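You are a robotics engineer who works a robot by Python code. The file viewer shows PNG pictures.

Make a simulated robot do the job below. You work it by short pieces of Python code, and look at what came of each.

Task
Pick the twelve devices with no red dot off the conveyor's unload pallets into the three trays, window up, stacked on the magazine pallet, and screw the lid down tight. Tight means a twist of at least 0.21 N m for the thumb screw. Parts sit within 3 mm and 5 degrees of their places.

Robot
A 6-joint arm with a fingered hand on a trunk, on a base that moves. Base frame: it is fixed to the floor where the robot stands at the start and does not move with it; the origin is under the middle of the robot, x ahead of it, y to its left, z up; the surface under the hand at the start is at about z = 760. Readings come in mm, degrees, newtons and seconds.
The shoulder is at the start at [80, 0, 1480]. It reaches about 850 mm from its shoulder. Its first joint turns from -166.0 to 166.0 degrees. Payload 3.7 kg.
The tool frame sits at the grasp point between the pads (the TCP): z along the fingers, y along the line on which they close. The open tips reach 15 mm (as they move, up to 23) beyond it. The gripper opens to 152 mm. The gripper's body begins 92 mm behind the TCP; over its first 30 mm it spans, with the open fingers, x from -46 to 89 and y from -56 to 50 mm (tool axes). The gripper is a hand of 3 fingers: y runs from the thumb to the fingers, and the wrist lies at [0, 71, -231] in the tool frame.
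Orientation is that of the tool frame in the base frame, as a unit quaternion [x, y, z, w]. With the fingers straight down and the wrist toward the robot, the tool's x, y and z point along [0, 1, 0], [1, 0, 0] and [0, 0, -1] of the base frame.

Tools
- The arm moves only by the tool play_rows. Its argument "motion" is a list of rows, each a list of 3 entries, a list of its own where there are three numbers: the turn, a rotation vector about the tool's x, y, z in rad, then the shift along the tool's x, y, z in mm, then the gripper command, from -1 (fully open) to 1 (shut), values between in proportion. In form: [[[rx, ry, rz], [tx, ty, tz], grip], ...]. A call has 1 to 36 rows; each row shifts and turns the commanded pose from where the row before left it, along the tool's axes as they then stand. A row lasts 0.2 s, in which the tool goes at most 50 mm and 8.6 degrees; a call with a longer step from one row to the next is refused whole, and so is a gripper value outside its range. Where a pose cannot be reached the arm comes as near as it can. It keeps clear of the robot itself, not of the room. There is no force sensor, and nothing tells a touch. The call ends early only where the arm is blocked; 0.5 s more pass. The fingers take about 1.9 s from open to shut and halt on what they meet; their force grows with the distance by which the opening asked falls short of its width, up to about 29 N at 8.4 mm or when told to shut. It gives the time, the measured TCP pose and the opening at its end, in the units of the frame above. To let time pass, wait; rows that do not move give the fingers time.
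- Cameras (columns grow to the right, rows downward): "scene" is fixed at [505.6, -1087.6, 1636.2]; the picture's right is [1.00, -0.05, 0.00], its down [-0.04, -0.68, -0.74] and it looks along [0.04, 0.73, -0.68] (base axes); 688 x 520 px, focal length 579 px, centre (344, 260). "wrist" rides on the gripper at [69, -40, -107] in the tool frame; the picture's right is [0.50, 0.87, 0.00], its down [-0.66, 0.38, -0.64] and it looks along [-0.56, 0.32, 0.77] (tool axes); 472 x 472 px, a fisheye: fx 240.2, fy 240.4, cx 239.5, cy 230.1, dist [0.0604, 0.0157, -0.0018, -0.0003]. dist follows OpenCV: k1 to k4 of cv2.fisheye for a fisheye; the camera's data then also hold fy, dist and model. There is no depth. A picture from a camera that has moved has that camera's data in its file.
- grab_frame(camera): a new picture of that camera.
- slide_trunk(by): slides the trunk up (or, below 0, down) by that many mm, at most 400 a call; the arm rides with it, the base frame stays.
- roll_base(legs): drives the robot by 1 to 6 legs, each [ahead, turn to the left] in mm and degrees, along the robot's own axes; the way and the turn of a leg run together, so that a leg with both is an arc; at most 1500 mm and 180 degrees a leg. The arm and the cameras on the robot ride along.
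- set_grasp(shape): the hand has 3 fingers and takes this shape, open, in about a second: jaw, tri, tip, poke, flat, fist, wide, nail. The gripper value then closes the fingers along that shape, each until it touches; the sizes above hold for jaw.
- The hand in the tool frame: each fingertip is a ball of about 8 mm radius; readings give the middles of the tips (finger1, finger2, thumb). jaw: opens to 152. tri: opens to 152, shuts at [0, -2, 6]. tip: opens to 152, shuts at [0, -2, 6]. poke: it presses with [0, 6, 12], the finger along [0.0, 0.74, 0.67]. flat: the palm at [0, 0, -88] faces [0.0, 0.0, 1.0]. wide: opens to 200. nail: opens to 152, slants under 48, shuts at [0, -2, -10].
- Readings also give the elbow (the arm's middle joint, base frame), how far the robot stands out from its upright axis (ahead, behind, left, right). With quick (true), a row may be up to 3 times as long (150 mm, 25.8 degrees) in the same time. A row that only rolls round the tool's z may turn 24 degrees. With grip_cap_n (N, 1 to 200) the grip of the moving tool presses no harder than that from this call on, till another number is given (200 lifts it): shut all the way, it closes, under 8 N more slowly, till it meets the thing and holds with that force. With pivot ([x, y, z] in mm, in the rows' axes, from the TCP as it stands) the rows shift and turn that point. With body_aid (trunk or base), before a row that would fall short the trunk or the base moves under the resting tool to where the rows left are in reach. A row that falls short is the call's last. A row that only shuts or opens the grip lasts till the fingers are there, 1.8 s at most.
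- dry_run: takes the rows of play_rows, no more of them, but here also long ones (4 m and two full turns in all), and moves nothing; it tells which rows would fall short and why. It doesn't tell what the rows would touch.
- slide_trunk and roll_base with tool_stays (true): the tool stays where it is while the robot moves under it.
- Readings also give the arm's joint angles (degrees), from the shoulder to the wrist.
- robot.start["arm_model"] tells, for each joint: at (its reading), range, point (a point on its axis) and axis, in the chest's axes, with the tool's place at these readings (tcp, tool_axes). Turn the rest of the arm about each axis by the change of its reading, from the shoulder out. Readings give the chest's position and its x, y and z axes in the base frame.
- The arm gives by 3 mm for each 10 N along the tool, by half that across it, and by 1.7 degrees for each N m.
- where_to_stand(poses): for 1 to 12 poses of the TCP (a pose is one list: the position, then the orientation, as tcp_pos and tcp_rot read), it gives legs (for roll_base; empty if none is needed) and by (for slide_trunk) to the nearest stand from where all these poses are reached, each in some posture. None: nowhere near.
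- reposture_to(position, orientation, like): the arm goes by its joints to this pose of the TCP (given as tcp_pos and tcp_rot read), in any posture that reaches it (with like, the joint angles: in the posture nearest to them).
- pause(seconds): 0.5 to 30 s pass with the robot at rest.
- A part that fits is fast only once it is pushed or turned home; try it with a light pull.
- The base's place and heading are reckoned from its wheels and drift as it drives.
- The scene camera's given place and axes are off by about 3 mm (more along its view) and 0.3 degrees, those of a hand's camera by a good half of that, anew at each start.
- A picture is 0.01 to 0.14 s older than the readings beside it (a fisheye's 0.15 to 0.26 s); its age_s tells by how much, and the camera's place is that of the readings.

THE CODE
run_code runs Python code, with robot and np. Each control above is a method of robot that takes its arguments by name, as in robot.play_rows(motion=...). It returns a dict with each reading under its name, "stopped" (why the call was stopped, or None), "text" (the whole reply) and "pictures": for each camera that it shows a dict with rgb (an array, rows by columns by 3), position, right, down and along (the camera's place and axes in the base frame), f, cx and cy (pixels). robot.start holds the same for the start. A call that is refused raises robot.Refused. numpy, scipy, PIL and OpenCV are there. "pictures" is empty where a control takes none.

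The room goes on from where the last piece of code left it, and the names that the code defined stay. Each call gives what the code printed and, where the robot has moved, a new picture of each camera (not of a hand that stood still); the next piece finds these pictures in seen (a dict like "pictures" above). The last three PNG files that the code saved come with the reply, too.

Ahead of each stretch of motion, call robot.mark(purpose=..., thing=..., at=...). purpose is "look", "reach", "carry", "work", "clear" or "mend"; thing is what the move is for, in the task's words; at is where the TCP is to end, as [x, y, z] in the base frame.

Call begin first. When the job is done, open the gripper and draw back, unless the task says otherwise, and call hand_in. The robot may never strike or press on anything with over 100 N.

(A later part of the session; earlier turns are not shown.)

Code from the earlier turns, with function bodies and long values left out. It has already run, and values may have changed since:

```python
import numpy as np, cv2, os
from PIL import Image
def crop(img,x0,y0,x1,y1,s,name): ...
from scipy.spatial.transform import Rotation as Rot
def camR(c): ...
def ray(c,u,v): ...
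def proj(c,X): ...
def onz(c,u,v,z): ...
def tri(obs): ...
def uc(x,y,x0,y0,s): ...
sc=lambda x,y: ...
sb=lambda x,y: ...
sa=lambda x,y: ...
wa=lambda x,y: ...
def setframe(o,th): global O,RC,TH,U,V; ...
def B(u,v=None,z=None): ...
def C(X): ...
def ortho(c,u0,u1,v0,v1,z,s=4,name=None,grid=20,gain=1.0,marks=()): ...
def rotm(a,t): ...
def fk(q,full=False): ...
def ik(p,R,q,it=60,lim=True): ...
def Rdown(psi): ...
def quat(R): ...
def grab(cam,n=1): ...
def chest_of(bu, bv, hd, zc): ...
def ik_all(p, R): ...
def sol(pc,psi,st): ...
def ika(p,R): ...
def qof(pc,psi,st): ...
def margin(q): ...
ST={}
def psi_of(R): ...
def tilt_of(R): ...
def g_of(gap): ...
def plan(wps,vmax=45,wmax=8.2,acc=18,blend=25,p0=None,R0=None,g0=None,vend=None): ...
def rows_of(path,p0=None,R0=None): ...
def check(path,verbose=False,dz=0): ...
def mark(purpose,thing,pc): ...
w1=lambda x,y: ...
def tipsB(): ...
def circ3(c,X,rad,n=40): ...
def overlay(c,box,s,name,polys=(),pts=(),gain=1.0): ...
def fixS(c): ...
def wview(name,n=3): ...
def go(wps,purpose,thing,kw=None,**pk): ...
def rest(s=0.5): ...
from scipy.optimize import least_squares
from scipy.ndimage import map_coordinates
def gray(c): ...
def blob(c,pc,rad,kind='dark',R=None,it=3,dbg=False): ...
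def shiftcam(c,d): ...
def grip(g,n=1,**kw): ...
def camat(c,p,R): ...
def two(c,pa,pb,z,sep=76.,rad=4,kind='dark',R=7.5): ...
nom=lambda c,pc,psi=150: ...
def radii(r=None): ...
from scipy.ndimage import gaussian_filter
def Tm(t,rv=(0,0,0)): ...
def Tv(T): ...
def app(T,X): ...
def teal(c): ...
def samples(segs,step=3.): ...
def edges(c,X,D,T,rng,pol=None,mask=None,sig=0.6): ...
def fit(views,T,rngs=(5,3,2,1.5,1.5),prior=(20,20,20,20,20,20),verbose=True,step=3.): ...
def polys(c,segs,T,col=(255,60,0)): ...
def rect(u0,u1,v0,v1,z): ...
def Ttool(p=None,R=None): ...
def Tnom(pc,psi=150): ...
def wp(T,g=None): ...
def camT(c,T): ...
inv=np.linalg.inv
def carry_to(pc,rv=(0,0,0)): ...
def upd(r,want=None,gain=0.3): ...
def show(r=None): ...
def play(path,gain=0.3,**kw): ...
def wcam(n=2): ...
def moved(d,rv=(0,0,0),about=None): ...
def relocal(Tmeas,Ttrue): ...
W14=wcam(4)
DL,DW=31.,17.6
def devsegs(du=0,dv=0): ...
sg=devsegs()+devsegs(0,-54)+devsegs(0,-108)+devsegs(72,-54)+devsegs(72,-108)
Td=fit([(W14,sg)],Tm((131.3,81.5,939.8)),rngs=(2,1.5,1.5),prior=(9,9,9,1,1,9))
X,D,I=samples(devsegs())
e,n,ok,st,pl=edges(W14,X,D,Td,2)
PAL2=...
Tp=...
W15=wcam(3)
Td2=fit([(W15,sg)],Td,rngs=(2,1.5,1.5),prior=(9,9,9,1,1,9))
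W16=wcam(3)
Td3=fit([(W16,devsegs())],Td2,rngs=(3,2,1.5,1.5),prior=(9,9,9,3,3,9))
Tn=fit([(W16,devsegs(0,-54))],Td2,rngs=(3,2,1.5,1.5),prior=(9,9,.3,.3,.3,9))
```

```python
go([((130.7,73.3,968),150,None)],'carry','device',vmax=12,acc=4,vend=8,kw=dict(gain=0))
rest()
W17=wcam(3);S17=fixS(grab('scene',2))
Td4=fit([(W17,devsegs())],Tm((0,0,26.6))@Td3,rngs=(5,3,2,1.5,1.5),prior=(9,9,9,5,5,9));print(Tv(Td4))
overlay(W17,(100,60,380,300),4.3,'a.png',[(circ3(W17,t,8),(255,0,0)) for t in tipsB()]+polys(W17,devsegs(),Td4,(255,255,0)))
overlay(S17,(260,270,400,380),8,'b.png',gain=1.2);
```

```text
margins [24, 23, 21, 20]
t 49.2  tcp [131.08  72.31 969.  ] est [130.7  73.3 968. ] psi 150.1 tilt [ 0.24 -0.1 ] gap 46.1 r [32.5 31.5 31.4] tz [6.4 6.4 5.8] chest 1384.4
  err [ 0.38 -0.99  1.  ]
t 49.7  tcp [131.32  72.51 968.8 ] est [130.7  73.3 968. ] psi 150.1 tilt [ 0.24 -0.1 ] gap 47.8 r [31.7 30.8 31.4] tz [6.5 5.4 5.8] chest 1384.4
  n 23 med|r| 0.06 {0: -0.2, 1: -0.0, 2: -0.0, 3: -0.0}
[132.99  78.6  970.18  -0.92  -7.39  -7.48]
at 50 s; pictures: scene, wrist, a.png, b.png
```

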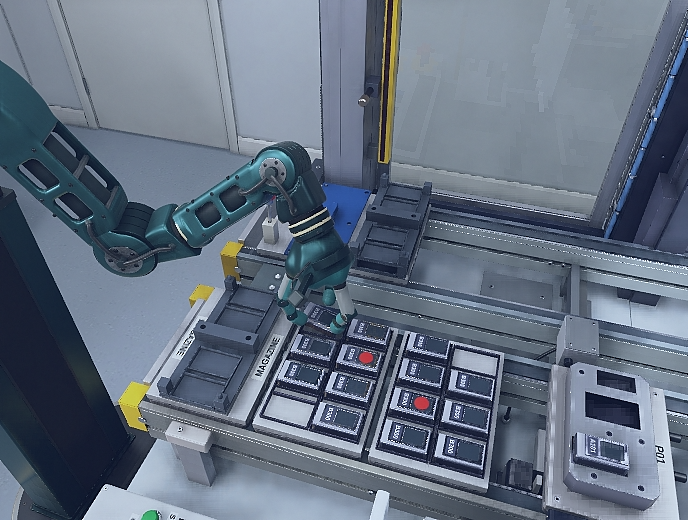

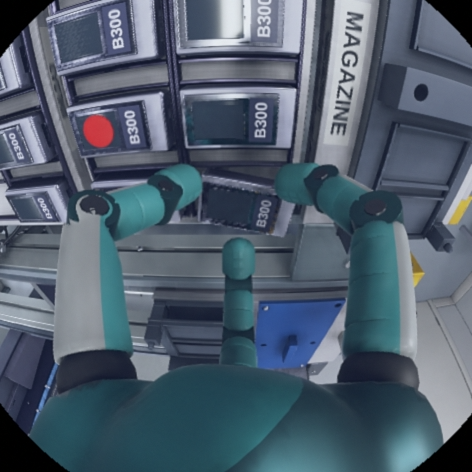

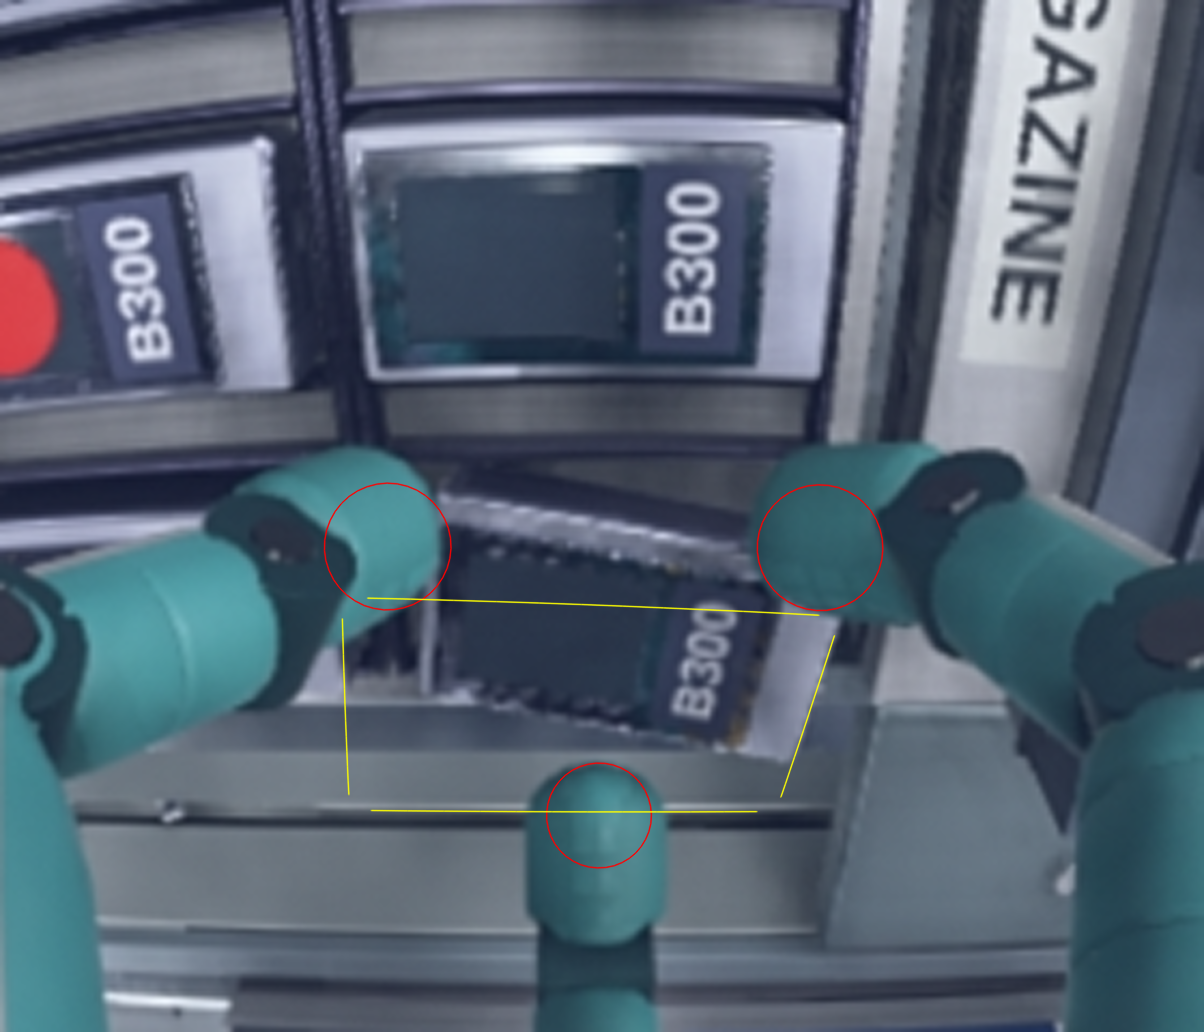

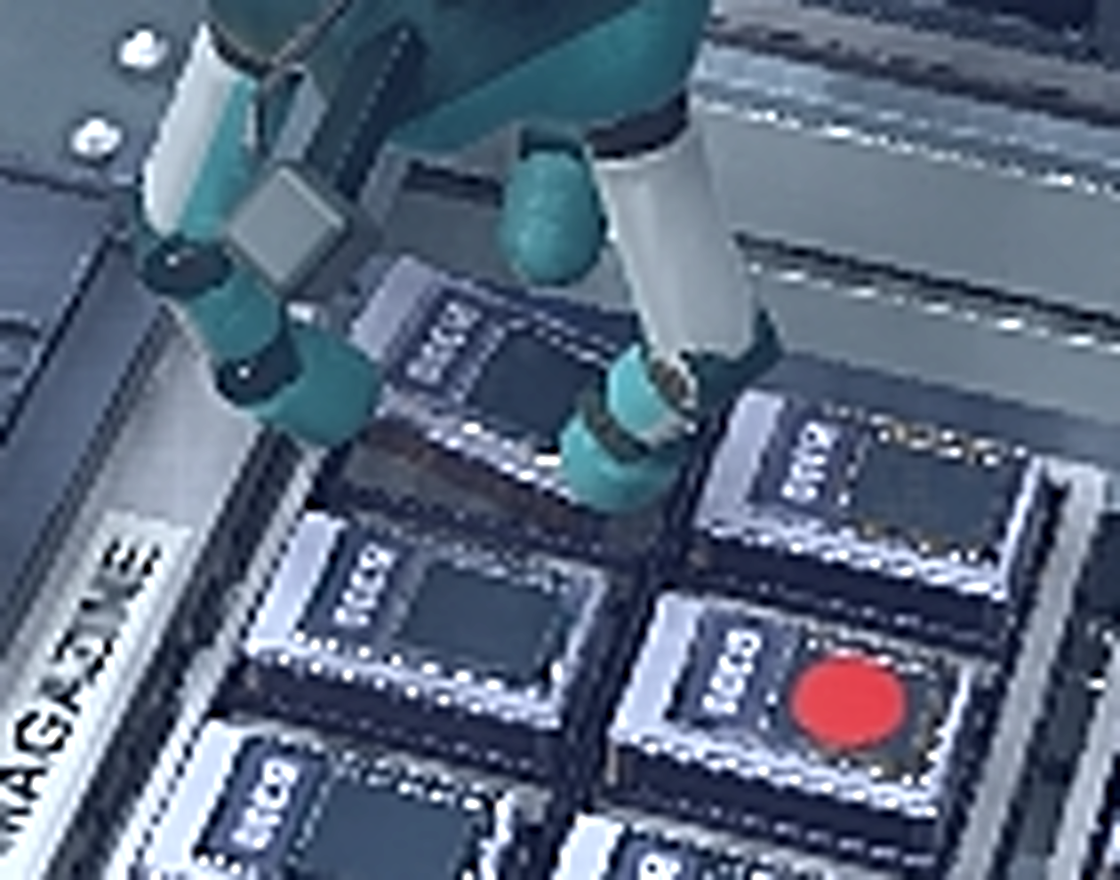

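```python
w17=lambda x,y:uc(x,y,100,60,4.3)
for z in(940,942,944):
    print(z,[C(onz(W17,*w17(*p),z)) for p in[(445,495),(420,692),(785,760),(838,620)]])
ortho(W17,80,190,30,130,941,10,'a.png',grid=10)
ortho(S17,80,190,30,130,941,10,'b.png',grid=10);
```

```text
940 [array([153.51,  61.49, 940.  ]), array([160.97,  97.81, 940.  ]), array([ 98.35, 112.94, 940.  ]), array([ 93.08,  83.29, 940.  ])]
942 [array([153.17,  60.49, 942.  ]), array([160.53,  96.27, 942.  ]), array([ 98.83, 111.17, 942.  ]), array([ 93.64,  81.96, 942.  ])]
944 [array([152.83,  59.48, 944.  ]), array([160.08,  94.72, 944.  ]), array([ 99.31, 109.4 , 944.  ]), array([ 94.19,  80.62, 944.  ])]
at 50 s; pictures: a.png, b.png
```

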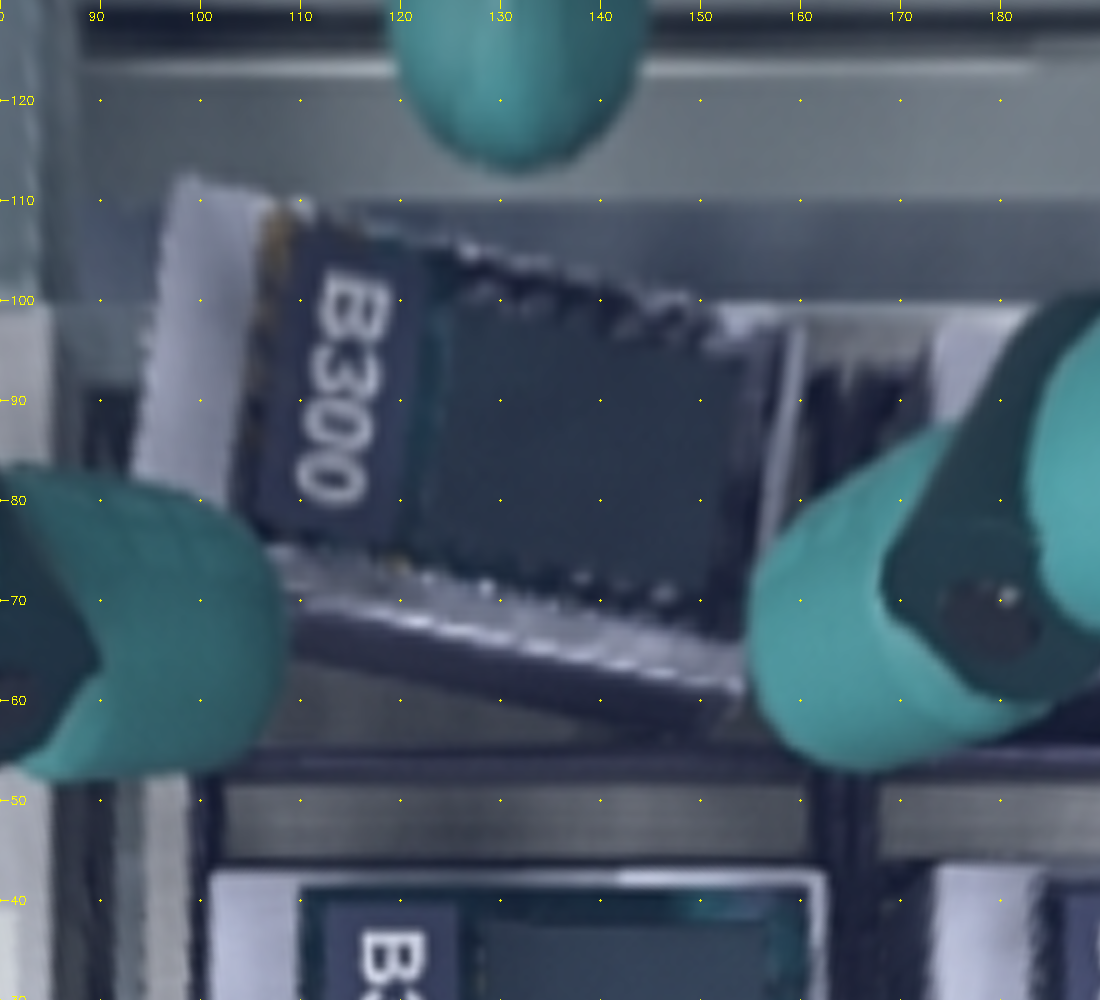

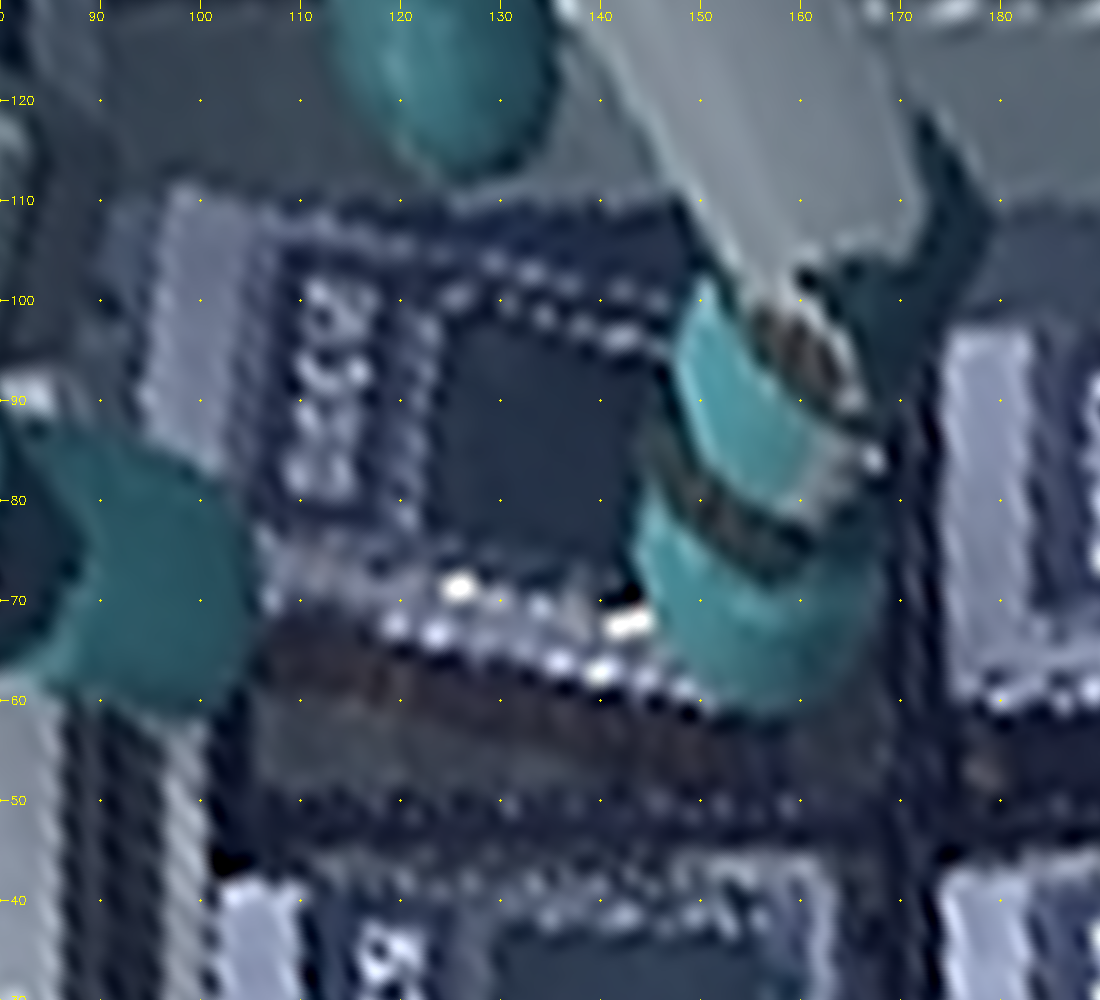

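```python
def patch(c,T,cen,half,res=0.4):
    a=np.arange(-half[0],half[0]+1e-6,res);b=np.arange(-half[1],half[1]+1e-6,res);du,dv=np.meshgrid(a,b)
    p=proj(c,B(app(T,np.array(cen)+np.stack([du,dv,0*du],-1))))
    return map_coordinates(gray(c),[p[...,1],p[...,0]],order=1).astype(np.float32)
def match(c,T,cen,tpl,half,rng,res=0.4,blur=0):
    rng=np.ceil(rng/res)*res
    I=patch(c,T,cen,(half[0]+rng,half[1]+rng),res)
    if blur: tpl=gaussian_filter(tpl,blur/res)
    R=cv2.matchTemplate(I,tpl,cv2.TM_CCOEFF_NORMED);j,i=np.unravel_index(R.argmax(),R.shape);sc_=R[j,i];di=dj=0
    if 0<i<R.shape[1]-1: di=.5*(R[j,i-1]-R[j,i+1])/(R[j,i-1]-2*R[j,i]+R[j,i+1])
    if 0<j<R.shape[0]-1: dj=.5*(R[j-1,i]-R[j+1,i])/(R[j-1,i]-2*R[j,i]+R[j+1,i])
    d=np.array([(i+di)*res-rng,(j+dj)*res-rng,0]);return proj(c,B(app(T,np.array(cen)+d))),sc_,d
# calibrate label height from devices seen at different angles
Tn15=fit([(W15,devsegs())],Tm((130.9,27.3,939.8)),rngs=(2,1.5,1.5),prior=(9,9,.2,.1,.1,9));print(Tv(Tn15))
Tf15=fit([(W15,[devsegs()[i] for i in(0,1,3)])],Tm((130.9,81.3,939.8)),rngs=(2,1.5,1.5),prior=(9,9,.2,.1,.1,9));print(Tv(Tf15))
for zl in(2,3,4,5):
    tp=patch(W15,Tn15,(-12.6,0,zl),(5.2,12));print(zl,match(W15,Tf15,(-12.6,0,zl),tp,(5.2,12),3)[1:],match(W15,Tm((72,0,0))@Tn15,(-12.6,0,zl),tp,(5.2,12),3)[1:])
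Image.fromarray(cv2.resize(patch(W15,Tn15,(0,0,3),(36,22))[::-1],None,fx=5,fy=5,interpolation=cv2.INTER_CUBIC).clip(0,255).astype(np.uint8)).save('a.png')
```

```text
n 48 med|r| 0.24 {0: 0.1, 1: 0.1, 2: 0.9, 3: 0.1}
[131.09  27.02 939.65  -0.01  -0.     0.6 ]
  n 36 med|r| 0.24 {0: 0.0, 1: -0.1, 2: -0.1}
[131.21  80.57 939.82   0.     0.    -1.04]
2 (np.float32(0.9267147), array([-0.1 ,  1.22,  0.  ])) (np.float32(0.96741897), array([1.69, 0.84, 0.  ]))
3 (np.float32(0.923803), array([-0.08,  0.71,  0.  ])) (np.float32(0.95107526), array([1.  , 0.84, 0.  ]))
4 (np.float32(0.9138267), array([-0.06,  0.19,  0.  ])) (np.float32(0.96795064), array([0.32, 0.84, 0.  ]))
5 (np.float32(0.92064834), array([-0.04, -0.33,  0.  ])) (np.float32(0.9718445), array([-0.38,  0.83,  0.  ]))
at 50 s; pictures: a.png
```

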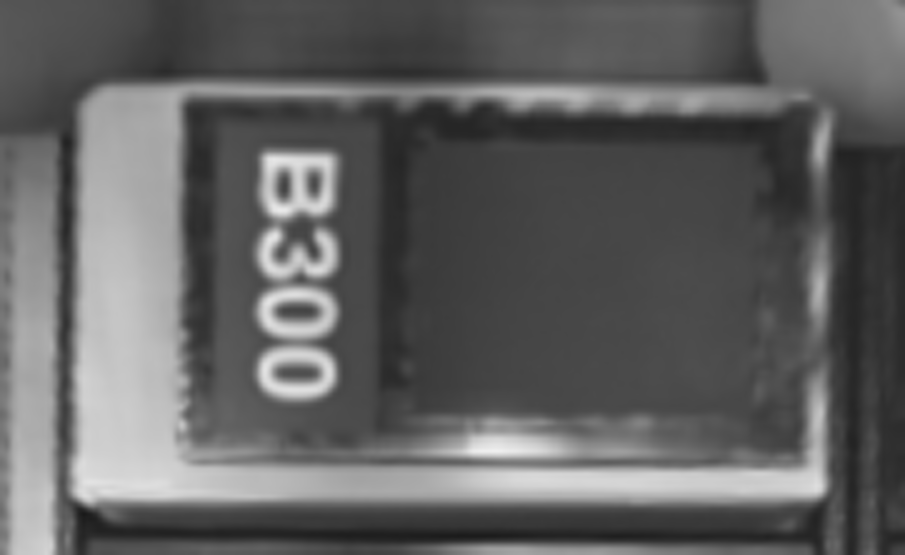

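```python
ZL=3.6
LAB=[((-12.4,s*5.6,ZL),(5.2,6.4)) for s in(-1,1)]
LABT=[patch(W15,Tn15,cen,h) for cen,h in LAB]
LABF=patch(W15,Tn15,(-12.4,0,ZL),(5.2,12))
DSEG=[s+(p,) for s,p in zip(devsegs(),(-1,-1,0,-1))]
def fitdev(cs,T,prior=(9,9,3,3,3,9),search=6,segs=DSEG,rngs=(3,2,1.5,1.5),verbose=True,wl=3.):
    T=T.copy()
    if search:
        _,s_,d=match(cs[0],T,(-12.4,0,ZL),LABF,(5.2,12),search,blur=0.3);T[:3,3]+=T[:3,:3]@d
        if s_<0.6:print('  WEAK LABEL',s_)
    T0=T.copy();x=np.zeros(6);prior=np.array(prior,float);X,D,I=samples(segs);pol=np.array([s[2] for s in segs])[I]
    def TT(x):
        A=T0.copy();A[:3,:3]=Rot.from_rotvec(np.radians(x[3:])).as_matrix()@T0[:3,:3];A[:3,3]+=x[:3];return A
    for rng in rngs:
        M=[];Lb=[]
        for c in cs:
            fe=c.get('model')=='fisheye'
            e,n,ok,st,_=edges(c,X,D,TT(x),rng if fe else min(rng,1.5),pol);M.append((c,X[ok],e[ok],n[ok],np.minimum(st[ok]/30,1)*(1 if fe else .5),I[ok]))
            if fe:
                for (cen,h),tp in zip(LAB,LABT):
                    px,s_,d=match(c,TT(x),cen,tp,h,2.4,blur=0.3)
                    if s_>0.65:Lb.append((c,np.array(cen),px))
        def res(x):return np.concatenate([w*((proj(c,B(app(TT(x),X)))-e)*n).sum(1) for c,X,e,n,w,I in M]+[wl*(proj(c,B(app(TT(x),cen)))-px) for c,cen,px in Lb]+[x/prior])
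        x=least_squares(res,x,loss='soft_l1',f_scale=0.5).x
    if verbose:
        for c,X_,e,n,w,I_ in M:
            r=((proj(c,B(app(TT(x),X_)))-e)*n).sum(1);print('  n',len(r),'med %.2f'%np.median(abs(r)),{int(i):round(float(np.median(r[I_==i])),1) for i in np.unique(I_)},'labels',len(Lb))
    return TT(x)
Tsk=fitdev([W17],Tm((127,85.5,941.5),(3,2,-11)),prior=(9,9,3,4,4,9));print(Tv(Tsk))
print('corners',app(Tsk,[(-31,-18,0),(31,-18,0),(31,18,0),(-31,18,0)]),'bottom',app(Tsk,[(-31,-18,-16.8),(31,-18,-16.8),(31,18,-16.8),(-31,18,-16.8)]))
Tn17=fitdev([W17],Tm((131,27,939.5)),prior=(9,9,3,1,1,9));print(Tv(Tn17))
overlay(W17,(150,130,330,260),6,'a.png',polys(W17,DSEG,Tsk,(255,255,0)))
overlay(S17,(290,290,370,350),12,'b.png',polys(S17,DSEG,Tsk,(255,255,0))+polys(S17,DSEG,Tn17,(255,255,0)));
```

```text
n 42 med 0.25 {0: -0.2, 1: -0.0, 2: 0.2, 3: 0.0} labels 2
[127.37  81.29 946.42   2.33   7.11  -8.71]
corners [[ 94.2   68.12 949.78]
 [155.01  58.9  941.95]
 [160.54  94.46 943.06]
 [ 99.73 103.67 950.9 ]] bottom [[ 92.18  68.95 933.12]
 [152.99  59.74 925.29]
 [158.52  95.29 926.4 ]
 [ 97.71 104.51 934.24]]
  n 54 med 0.24 {0: 0.2, 1: -0.4, 2: 0.2, 3: -0.1} labels 2
[131.79  26.33 939.75  -3.05   0.13   0.64]
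at 50 s; pictures: a.png, b.png
```

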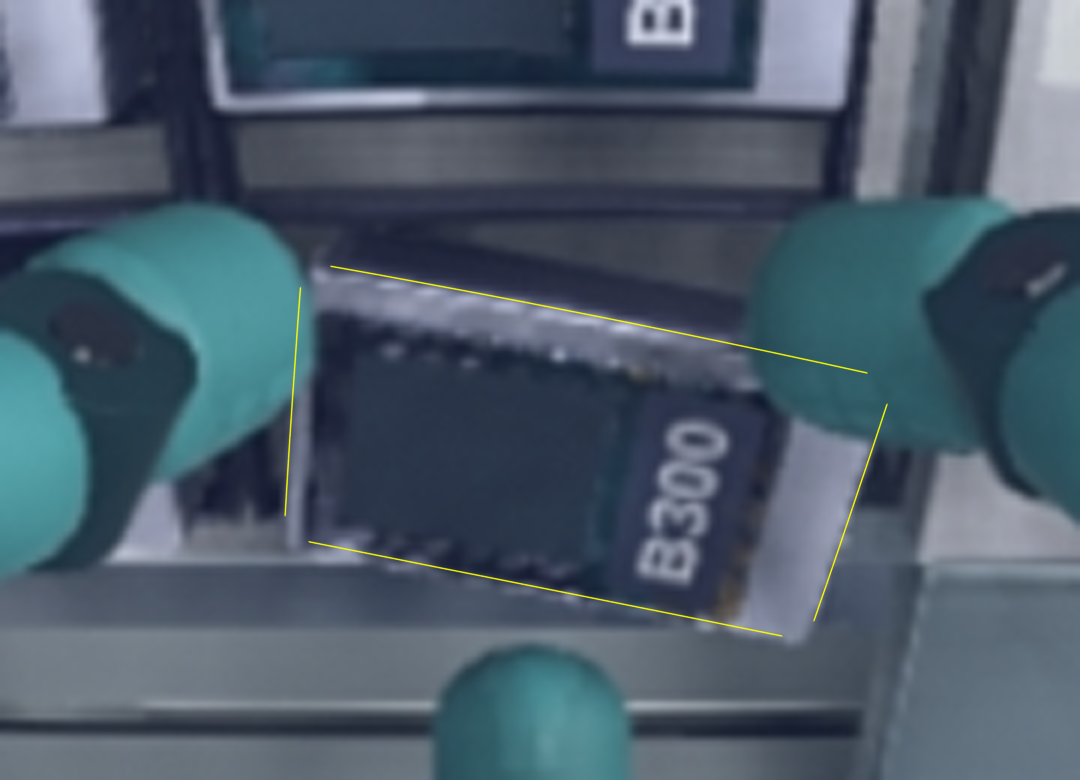

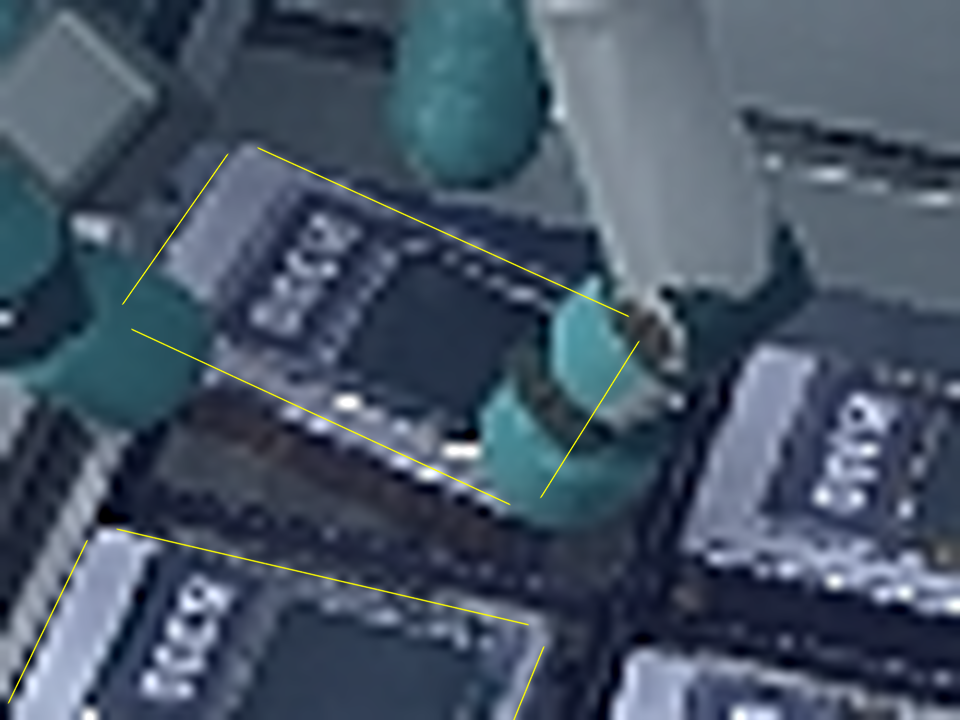

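```python
Tn17=fitdev([W17],Tm((131,27,939.5)),prior=(9,9,.1,.05,.05,9));print(Tv(Tn17))
# scene offset from the neighbour's label
_,s_,d=match(S17,Tn17,(-12.4,0,ZL),LABF,(5.2,12),4,blur=0.8);print('scene label offset',s_,d)
S17c=shiftcam(S17,-(RC@d))
Tg=Tm((127,84,942),(1,3,-10))
pw=match(W17,Tg,(-12.4,0,ZL),LABF,(5.2,12),6,blur=0.3);ps=match(S17c,Tg,(-12.4,0,ZL),LABF,(5.2,12),6,blur=0.8);print(pw,ps)
X,e=tri([(W17,*pw[0]),(S17c,*ps[0])]);print('label',C(X),e)
for z in (941,942,943,944):
    T=fitdev([W17,S17c],Tm((127,84,z),(1,3,-10)),prior=(9,9,.05,2,2,9),search=0);print(Tv(T),app(T,[(-31,-18,-16.8),(31,-18,-16.8),(31,18,-16.8),(-31,18,-16.8)])[:,2],app(T,(-12.4,0,ZL)))
```

```text
n 54 med 0.56 {0: 0.4, 1: -0.5, 2: 0.8, 3: -0.2} labels 2
[131.78  26.39 939.49  -0.    -0.     0.49]
scene label offset 0.9060276 [ 0.52 -0.48  0.  ]
(array([263.22, 213.53]), np.float32(0.81183344), array([-0.24,  1.01,  0.  ])) (array([314.93, 312.31]), np.float32(0.85305935), array([-0.88,  0.95,  0.  ]))
label [115.21  85.12 948.88] [0.09 0.09]
  n 39 med 0.48 {0: -0.4, 2: 0.1, 3: -0.2} labels 2
  n 24 med 0.32 {0: -0.3, 2: -0.2, 3: -0.2} labels 2
[126.51  85.09 941.     5.8    9.5   -8.42] [928.25 917.61 920.78 931.42] [114.98  86.39 946.66]
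  n 39 med 0.37 {0: -0.3, 2: 0.1, 3: -0.2} labels 2
  n 24 med 0.40 {0: -0.5, 2: -0.4, 3: -0.1} labels 2
[126.67  84.4  942.     5.14   9.05  -8.48] [929.14 919.03 921.81 931.92] [115.1   85.77 947.56]
  n 38 med 0.29 {0: -0.4, 2: 0.1, 3: -0.1} labels 2
  n 24 med 0.50 {0: -0.6, 2: -0.4, 3: -0.1} labels 2
[126.84  83.69 943.     4.67   8.32  -8.57] [929.83 920.52 923.04 932.34] [115.21  85.12 948.41]
  n 41 med 0.38 {0: -0.4, 1: -1.1, 2: 0.3, 3: -0.4} labels 2
  n 25 med 0.50 {0: -0.7, 2: -0.5, 3: -0.2} labels 2
[127.02  82.98 944.     3.92   7.02  -9.2 ] [930.26 922.38 924.48 932.35] [115.29  84.63 949.14]
at 50 s; pictures: none, as the robot has not moved
```

```python
def fingers(T,rs):
    """sample sphere centres (conv frame) of the three fingers for tool pose T and radii rs (finger1,finger2,thumb)"""
    out=[]
    for r,a in zip(np.broadcast_to(rs,3),(30,150,270)):
        d=np.array([np.cos(np.radians(a)),np.sin(np.radians(a)),0]);sl=np.radians(34-.45*(r-34));s2=np.radians(18-.45*(r-34))
        p=d*r+[0,0,6];e1=d*np.sin(sl)-[0,0,np.cos(sl)];e2=d*np.sin(s2)-[0,0,np.cos(s2)]
        out.append(app(T,[p+e1*t for t in np.arange(0,21.1,1.5)]+[p+e1*21+e2*t for t in np.arange(4,38,4)]))
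    return out
def sdbox(P,Tb,lo,hi):
    q=app(inv(Tb),P);c=(np.array(lo)+hi)/2;h=(np.array(hi)-lo)/2;d=np.abs(q-c)-h
    return np.linalg.norm(np.maximum(d,0),axis=1)+np.minimum(d.max(1),0)
DH=16.8
def devboxes(T,nm): return [(nm,T,(-31,-17.8,-DH),(31,17.8,0)),(nm+'cap',T,(-22,-14.5,0),(29,14.5,3.5))]
def rimboxes(T,nm,h=4.5,iu=32.5,iv=19.3,w=2.5):
    return [(nm,T,(-iu-w,s*iv-(w if s<0 else 0),0),(iu+w,s*iv+(w if s>0 else 0),h)) for s in(-1,1)]+[(nm,T,(s*iu-(w if s<0 else 0),-iv,0),(s*iu+(w if s>0 else 0),iv,h)) for s in(-1,1)]
def clear(T,rs,boxes):
    res=[]
    for f in fingers(T,rs):
        d={}
        for nm,Tb,lo,hi in boxes: d[nm]=min(d.get(nm,99),float(sdbox(f,Tb,lo,hi).min()-8))
        res.append({k:round(v,1) for k,v in d.items() if v<4.5})
    return res
def graspT(psi,depth=4.8,pen=0.):
    """tool pose in the device frame (origin top centre), and the finger radius at touch"""
    h=np.radians([psi+60,psi-60,psi+180]);d=np.c_[np.cos(h),np.sin(h)]
    e=int(np.argmax(abs(d[:,0])));sides=[i for i in range(3) if i!=e]
    r=(2*25.8-2*pen)/abs(d[sides[0],1]-d[sides[1],1]);tv=-r*(d[sides[0],1]+d[sides[1],1])/2;tu=np.sign(d[e,0])*(39-pen)-r*d[e,0]
    T=np.eye(4);T[:3,:3]=RC.T@Rdown(psi);T[:3,3]=(tu,tv,6-depth);return T,r
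def qT(T,zc):
    cp=ST['cp'].copy();cp[2]=zc;return ika(ST['cR'].T@(B(T[:3,3])-cp),ST['cR'].T@RC@T[:3,:3])
def qs(T,zs=(1480,1440,1400,1360,1300,1240,1180)):
    s=''
    for zc in zs:
        q,d=qT(T,zc);s+=(' d%4.0f |'%d) if q is None else ' m%3.0f%s |'%(margin(q),'*' if d>600 else ' ')
    return s
for psi in(110,120,135,168):print(psi,Tv(graspT(psi)[0])[:3],graspT(psi)[1])
Tsk=Tm((127,83.3,943.6),(3.5,6.5,-9))
G,r0=graspT(120,5.5)
bx=devboxes(Tsk,'dev')+devboxes(Tn17,'nb')+devboxes(Tm((204,80.5,939.5)),'nbu')+rimboxes(Tm((131.7,80.5,922.7)),'rim')+rimboxes(Tm((131.7,26.5,922.7)),'rim2')
for r in(30,31,32,33):print(r,clear(Tsk@G,r,bx))
print('zs 1480 1440 1400 1360 1300 1240 1180')
print('skew',qs(Tsk@G))
for k in(0,2):
  for v,th in((43,-9),(94,-5),(-43,9),(-94,5)):
    Td_=Tm((0,v,936.5+DH+26*k+3),(th,0,0))
    for psi in(120,135):print(k,v,psi,qs(Td_@graspT(psi)[0]),'  up',qs(Tm((0,0,25))@Td_@graspT(psi)[0]))
for u,v in((132,27),(132,-27),(204,81),(204,-81),(298,81),(298,27),(298,-81),(370,27),(370,-81)):
    print(u,v,qs(Tm((u,v,939.3))@graspT(120)[0]),'  135:',qs(Tm((u,v,939.3))@graspT(135)[0]))
```

```text
110 [-9.21  2.63  1.2 ] 30.2508523100705
120 [-9.21 -0.    1.2 ] 29.79127389018469
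135 [-9.21 -3.99  1.2 ] 30.842196242581036
168 [ 9.21 -3.17  1.2 ] 30.456828670678426
30 [{'dev': 0.2}, {'dev': 0.2}, {'dev': 0.2, 'nb': 0.0, 'nbcap': 0.4, 'rim': 1.0}]
31 [{'dev': 1.2}, {'dev': 1.0}, {'dev': 1.0, 'nb': -0.7, 'nbcap': -0.3, 'rim': 1.1, 'rim2': 3.9}]
32 [{'dev': 2.2}, {'dev': 1.9}, {'dev': 1.9, 'nb': -1.4, 'nbcap': -1.0, 'rim': 1.3, 'rim2': 3.2}]
33 [{'dev': 3.2}, {'dev': 2.8}, {'dev': 2.8, 'nb': -2.1, 'nbcap': -1.7, 'rim': 1.6, 'rim2': 2.5}]
zs 1480 1440 1400 1360 1300 1240 1180
skew  m 17  | m 10  | m  3  | m -2  | m-10  | m-17  | m-22  |
0 43 120  m 11  | m  5  | m -0  | m -5  | m-11  | m-16  | m-17  |   up  m  7  | m  2  | m -3  | m -8  | m-14  | m-17  | m-17  |
0 43 135  m 20  | m 14  | m  8  | m  2  | m -7  | m-14  | m-18  |   up  m 16  | m 10  | m  4  | m -2  | m-10  | m-16  | m-19  |
0 94 120  m  7  | m  1  | m -4  | m -9  | m-16  | m-20  | m-21  |   up  m  3  | m -2  | m -8  | m-12  | m-18  | m-21  | m-21  |
0 94 135  m 16  | m 10  | m  4  | m -2  | m-10  | m-17  | m-21  |   up  m 12  | m  6  | m -0  | m -6  | m-13  | m-19  | m-21  |
0 -43 120  m 26  | m 18  | m 10  | m  1  | m-13  | m-26  | m-35  |   up  m 21  | m 13  | m  4  | m -5  | m-19  | m-30  | m-38  |
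0 -43 135  m 28  | m 21  | m 14  | m  8  | m -8  | m-23  | m-37  |   up  m 23  | m 17  | m 11  | m  1  | m-15  | m-29  | m-41  |
0 -94 120  m 31  | m 23  | m 14  | m  5  | m -8  | m-21  | m-31  |   up  m 26  | m 17  | m  9  | m -0  | m-14  | m-26  | m-35  |
0 -94 135  m 23  | m 21  | m 16  | m 10  | m -4  | m-20  | m-33  |   up  m 22  | m 18  | m 12  | m  5  | m-11  | m-26  | m-38  |
2 43 120  m  4  | m -2  | m -6  | m-11  | m-15  | m-17  | m-17  |   up  m  0  | m -5  | m -9  | m-13  | m-16  | m-17  | m-16  |
2 43 135  m 12  | m  6  | m  0  | m -6  | m-13  | m-17  | m-19  |   up  m  8  | m  2  | m -4  | m -9  | m-15  | m-18  | m-19  |
2 94 120  m -1  | m -6  | m-11  | m-15  | m-20  | m-21  | m-21  |   up  m -4  | m -9  | m-14  | m-17  | m-21  | m-21  | m-20  |
2 94 135  m  8  | m  2  | m -4  | m -9  | m-16  | m-20  | m-22  |   up  m  4  | m -2  | m -7  | m-13  | m-18  | m-21  | m-22  |
2 -43 120  m 16  | m  7  | m -2  | m-11  | m-24  | m-34  | m-39  |   up  m 10  | m  1  | m -8  | m-17  | m-29  | m-37  | m-40  |
2 -43 135  m 19  | m 13  | m  4  | m -6  | m-21  | m-35  | m-44  |   up  m 15  | m  8  | m -2  | m-12  | m-28  | m-40  | m-46  |
2 -94 120  m 20  | m 12  | m  3  | m -6  | m-20  | m-30  | m-37  |   up  m 15  | m  6  | m -3  | m-12  | m-24  | m-34  | m-38  |
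2 -94 135  m 20  | m 14  | m  8  | m -2  | m-18  | m-32  | m-42  |   up  m 16  | m 10  | m  2  | m -9  | m-24  | m-36  | m-44  |
132 27  m 28  | m 21  | m 15  | m  9  | m  0  | m -7  | m-14  |   135:  m 36  | m 29  | m 22  | m 16  | m  6  | m -3  | m-11  |
132 -27  m 32  | m 25  | m 18  | m 12  | m  3  | m -5  | m-12  |   135:  m 40  | m 33  | m 26  | m 18  | m  8  | m -1  | m-10  |
204 81  m 34  | m 27  | m 20  | m 14  | m  7  | m -0  | m -6  |   135:  m 41  | m 34  | m 27  | m 21  | m 13  | m  5  | m -1  |
204 -81  m 43  | m 35  | m 29  | m 22  | m 14  | m  6  | m -1  |   135:  m 39  | m 35  | m 31  | m 28  | m 19  | m 10  | m  2  |
298 81  d 647 | d 629 | d 613 | m 30  | m 24  | m 16  | m 11  |   135:  d 631 | d 613 | m 34  | m 38  | m 28  | m 21  | m 15  |
298 27  d 637 | d 618 | m 27* | m 33  | m 24  | m 17  | m 11  |   135:  d 622 | m 25* | m 42  | m 38  | m 29  | m 21  | m 15  |
298 -81  d 629 | d 610 | m 36  | m 37  | m 28  | m 21  | m 15  |   135:  d 617 | m 32  | m 40  | m 36  | m 31  | m 25  | m 18  |
370 27  d 699 | d 683 | d 668 | d 655 | d 641 | d 631 | d 628 |   135:  d 685 | d 667 | d 652 | d 639 | d 624 | d 615 | d 611 |
370 -81  d 693 | d 676 | d 661 | d 648 | d 633 | d 624 | d 620 |   135:  d 680 | d 663 | d 648 | d 635 | d 619 | d 610 | m 19* |
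at 50 s; pictures: none, as the robot has not moved
```

```python
mark('mend','device',C(ST['p']))
r=robot.slide_trunk(by=95,tool_stays=True);upd(r);show(r);print(r['trunk travel left (down, up)'])
Tg=Tm((0,0.7,0))@Tsk@G
go([wp(Tg@Tm((0,0,-19)))],'mend','device',vmax=30,acc=14)
rest()
W18=wcam(3);S18=fixS(grab('scene',2))
Tn18=fitdev([W18],Tm((131.7,26.5,939.5)),prior=(9,9,3,.1,.1,9));print('nb',Tv(Tn18))
T=fitdev([W18],Tsk,prior=(9,9,1,2,2,9));print(Tv(T))
overlay(W18,(100,60,380,300),4.3,'a.png',[(circ3(W18,t,8),(255,0,0)) for t in tipsB()]+polys(W18,DSEG,T,(255,255,0))+polys(W18,DSEG,Tn18,(0,255,0)));
```

```text
t 51.9  tcp [129.92  72.85 969.  ] est [130.7  73.3 968. ] psi 150.1 tilt [ 0.24 -0.1 ] gap 47.7 r [31.7 30.8 31.4] tz [6.5 5.4 5.8] chest 1479.7
[-840.0, 0.0]
margins [34, 31, 26, 22, 19, 15, 13]
t 53.6  tcp [120.72  84.4  964.7 ] est [120.26  84.15 964.22] psi 110.9 tilt [-6.3   4.11] gap 47.7 r [31.7 30.8 31.4] tz [6.5 5.4 5.8] chest 1479.7
  err [0.65 0.35 0.68]
t 54.1  tcp [120.4   84.39 964.6 ] est [120.26  84.15 964.22] psi 111.0 tilt [-6.31  4.1 ] gap 47.7 r [31.7 30.8 31.4] tz [6.5 5.4 5.8] chest 1479.7
  n 42 med 0.55 {0: 0.3, 1: -1.1, 2: 0.8, 3: -0.3} labels 2
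nb [130.99  26.42 940.32  -0.    -0.02   0.82]
  n 40 med 0.26 {0: -0.2, 1: -0.1, 2: 0.2, 3: 0.0} labels 2
[126.33  82.3  945.52   3.32   4.85 -10.61]
at 54 s; pictures: scene, wrist, a.png
```

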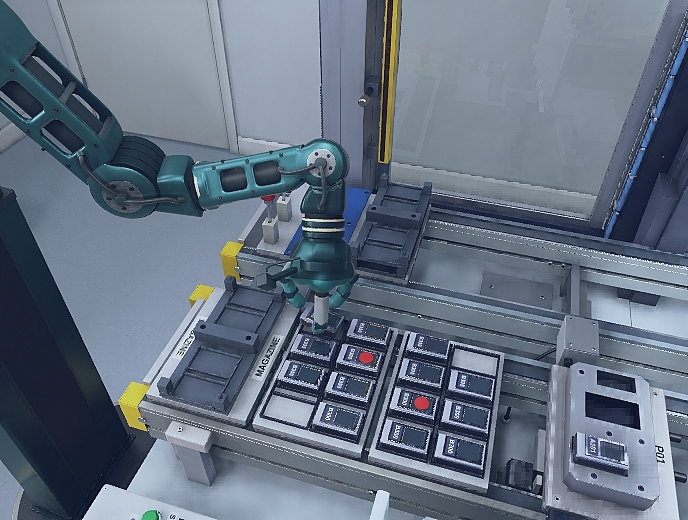

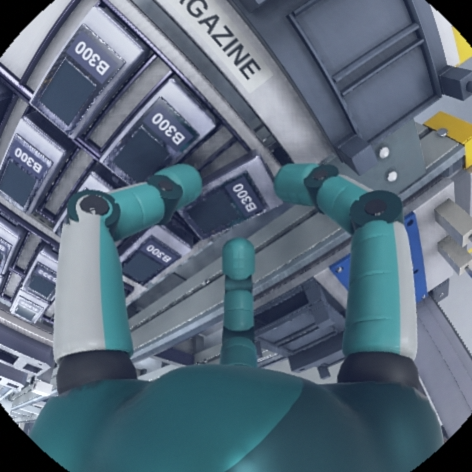

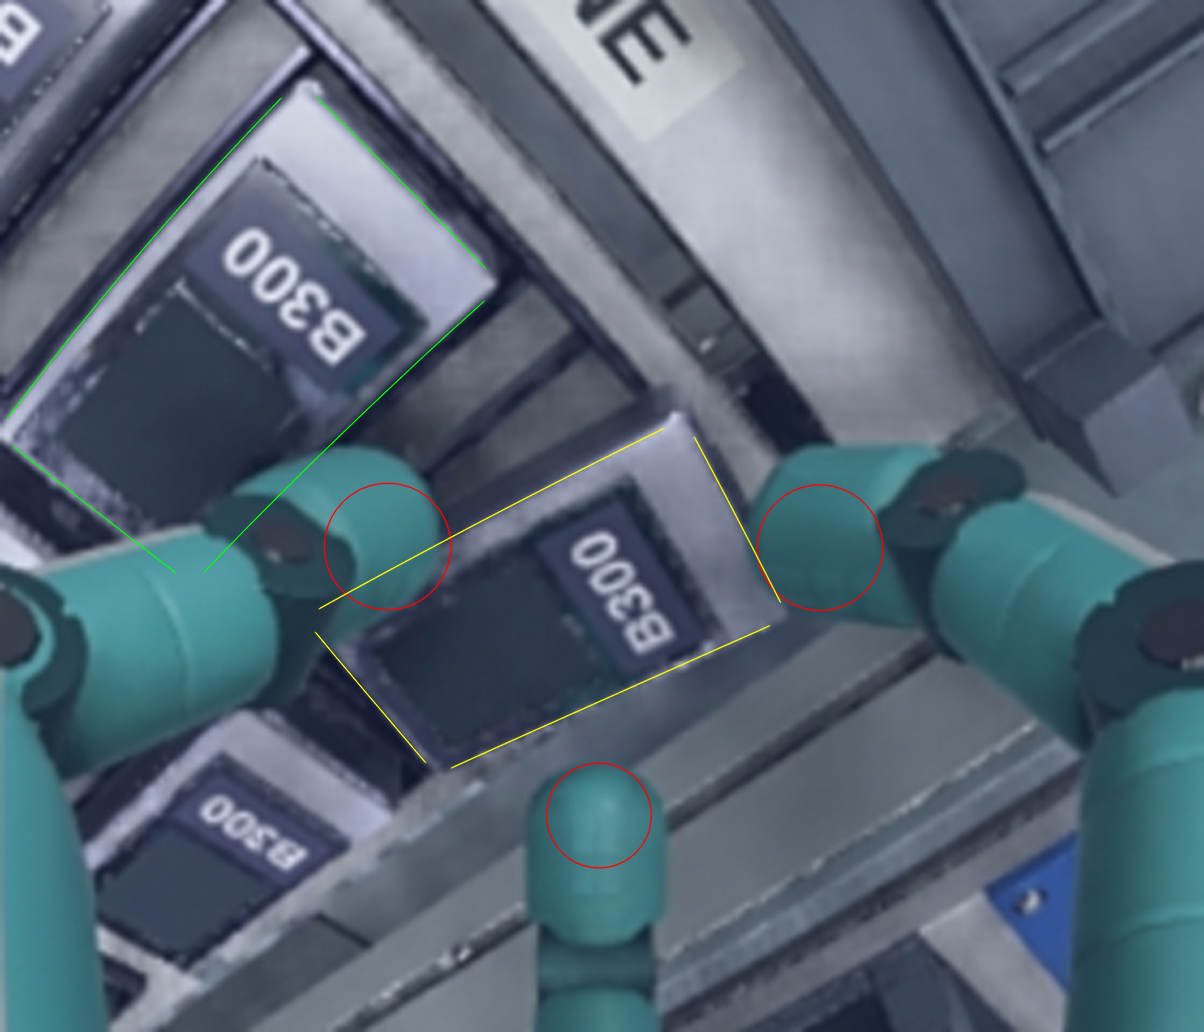

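```python
W17c=shiftcam(W17,RC@(Tn18[:3,3]-Tn17[:3,3]))
Tsk=fitdev([W18,W17c],T,prior=(9,9,3,3,3,9));print(Tv(Tsk),app(Tsk,[(-31,-18,-16.8),(31,-18,-16.8),(31,18,-16.8),(-31,18,-16.8)])[:,2])
bx=devboxes(Tsk,'dev')+devboxes(Tn18,'nb')+rimboxes(Tm((131,80.5,923.5)),'rim')+rimboxes(Tm((131,26.5,923.5)),'rim2')
for dep in(5,6,7):
    print(dep,clear(Tm((0,0.5,0))@Tsk@graspT(120,dep)[0],31.4,bx))
```

```text
n 40 med 0.38 {0: -0.2, 1: -0.1, 2: 0.4, 3: -0.0} labels 4
  n 41 med 0.37 {0: -0.1, 1: -0.3, 2: 0.1, 3: -0.1} labels 4
[126.2   82.08 946.12   2.88   5.3  -10.12] [931.64 925.68 927.18 933.14]
5 [{'dev': 1.7}, {'dev': 1.9}, {'dev': 0.9, 'nb': 0.0, 'nbcap': 0.5, 'rim': 4.0}]
6 [{'dev': 1.7}, {'dev': 1.9}, {'dev': 0.9, 'nb': -0.5, 'nbcap': -0.1, 'rim': 3.0, 'rim2': 4.4}]
7 [{'dev': 1.7}, {'dev': 1.9}, {'dev': 0.9, 'nb': -1.1, 'nbcap': -0.6, 'rim': 2.1, 'rim2': 3.6}]
at 54 s; pictures: none, as the robot has not moved
```

```python
HEp=np.array([69.66,-39.35,-107.2])
Tsk=Tm((-0.58,0.47,0))@Tsk
Tg=Tm((0,0.4,0))@Tsk@graspT(120,6.5)[0]
go([wp(Tg@Tm((0,0,-12))),wp(Tg)],'mend','device',vmax=8,acc=5,blend=4,vend=2.5,kw=dict(gain=0))
Wa=wcam(1)
grip(g_of(34),2,grip_cap_n=12)
rest()
W19=wcam(3)
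T=fitdev([W19],Tsk,prior=(9,9,1,2,2,9));print(Tv(T),'in grasp frame',Tv(inv(Ttool()@inv(graspT(120,0)[0]))@T))
a=overlay(Wa,(130,100,350,290),3.6,None,polys(Wa,DSEG,Tsk,(0,255,0)))
b=overlay(W19,(130,100,350,290),3.6,None,[(circ3(W19,t,8),(255,0,0)) for t in tipsB()]+polys(W19,DSEG,T,(255,255,0)))
Image.fromarray(np.hstack([a,b])).save('a.png')
```

```text
margins [14, 14, 15, 16]
t 55.2  tcp [117.68  83.4  948.  ] est [116.55  84.57 946.51] psi 109.8 tilt [-4.95  3.56] gap 47.0 r [31.7 32.4 31.4] tz [6.5 6.2 5.8] chest 1479.7
  err [ 1.13 -1.18  1.49]
t 56.5  tcp [116.1   84.52 948.6 ] est [116.55  84.57 946.51] psi 110.0 tilt [-4.99  3.66] gap 41.1 r [26.7 26.7 27.1] tz [5.1 4.5 4.4] chest 1479.7
t 57.0  tcp [116.1   84.52 948.5 ] est [116.55  84.57 946.51] psi 110.0 tilt [-4.99  3.66] gap 41.1 r [26.7 26.7 27.1] tz [5.1 4.5 4.4] chest 1480.7
  n 26 med 0.19 {0: -0.1, 1: 0.4, 2: 0.2, 3: 0.9} labels 2
[125.21  79.05 945.42  -2.83   6.88  -2.69] in grasp frame [ 0.35 -3.94  5.99 -6.16  1.25  7.11]
at 57 s; pictures: scene, wrist, a.png
```

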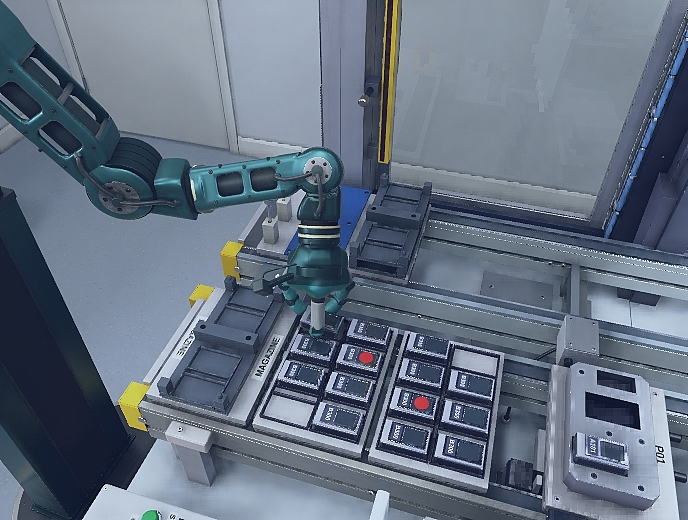

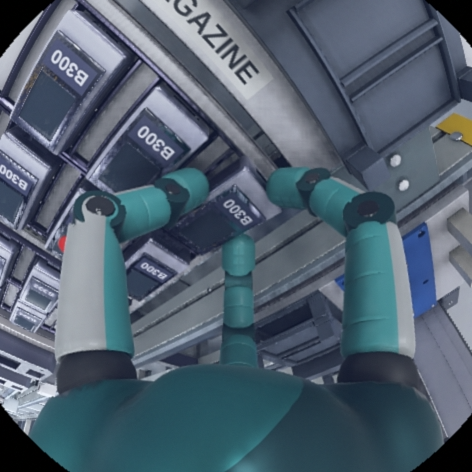

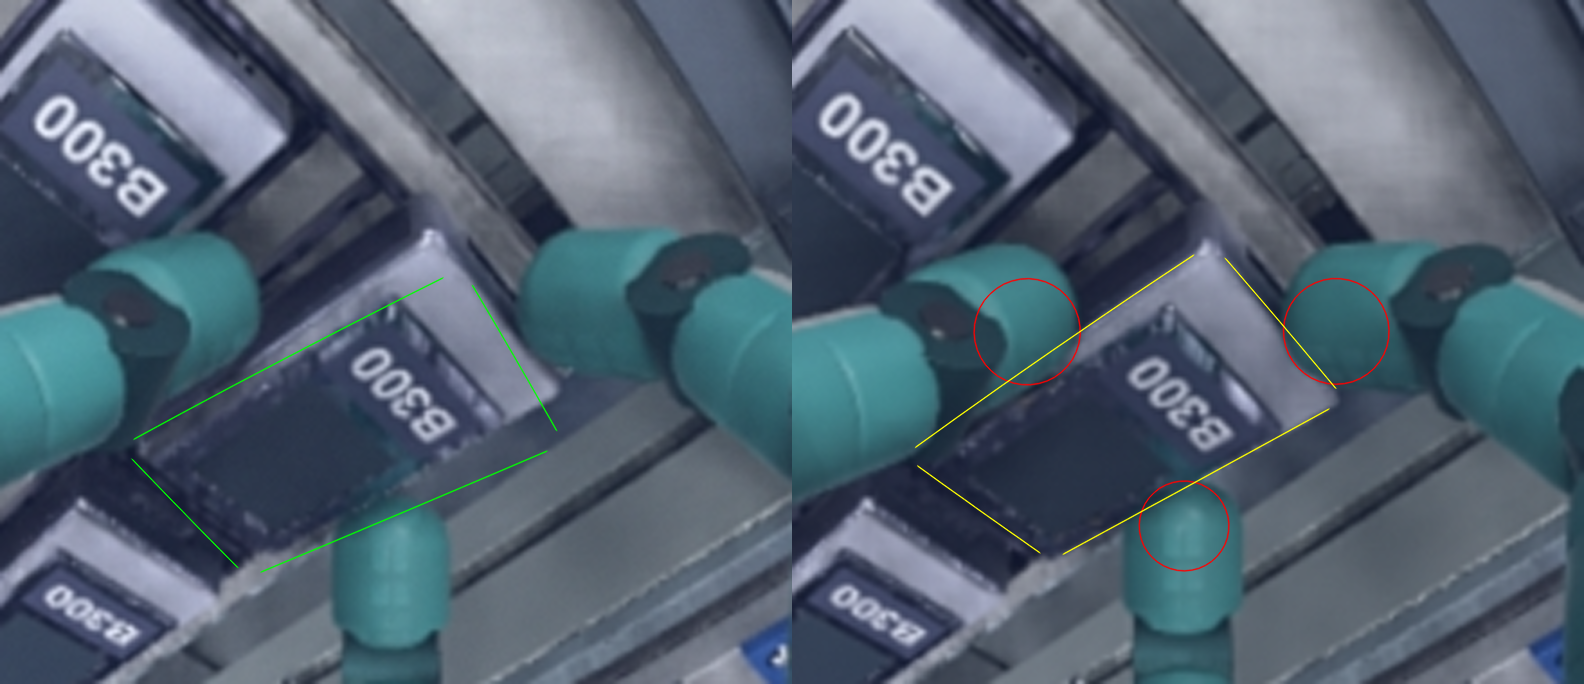

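```python
S19=fixS(grab('scene',4));W19=wcam(6)
Tn19=fitdev([W19],Tm((131.7,26.5,939.5)),prior=(9,9,3,.1,.1,9));print('nb',Tv(Tn19))
Tq=fitdev([W19],Tm((131.7,-27.5,939.5)),prior=(9,9,3,.1,.1,9));print('nb2',Tv(Tq))
for z in(940,942,944,946):
    T_=fitdev([W19],Tm((125.2+(945.4-z)*.55,79+(945.4-z)*.55,z),(-2,5,-2.7)),prior=(9,9,.02,5,5,9));print(Tv(T_))
overlay(S19,(280,280,380,360),11,'b.png',polys(S19,DSEG,T,(255,255,0))+polys(S19,DSEG,Tn19,(0,255,0)),gain=1.3)
overlay(W19,(150,130,330,280),6.5,'a.png',gain=1.5);
```

```text
n 33 med 0.29 {0: 0.0, 1: -1.6, 2: 0.8, 3: -0.3} labels 2
nb [130.79  26.24 937.64  -0.01  -0.01   0.43]
  n 46 med 0.25 {0: 0.1, 1: -0.8, 2: 0.1, 3: 0.6} labels 2
nb2 [130.4  -27.34 939.51   0.    -0.02  -0.56]
  n 27 med 0.36 {0: -0.3, 1: 0.2, 2: 0.4, 3: -0.2} labels 2
[126.7   82.21 940.04   0.67   8.32  -1.59]
  n 27 med 0.47 {0: -0.3, 1: 0.5, 2: 0.5, 3: 0.0} labels 2
[126.14  81.11 942.01  -0.94   8.4   -1.56]
  n 29 med 0.44 {0: -0.2, 1: -0.8, 2: 0.2, 3: 0.5} labels 2
[125.66  79.95 943.98  -2.21   7.54  -2.02]
  n 29 med 0.13 {0: -0.0, 1: 0.0, 2: 0.1, 3: 0.9} labels 2
[124.96  78.77 945.95  -3.52   7.72  -1.96]
at 57 s; pictures: b.png, a.png
```

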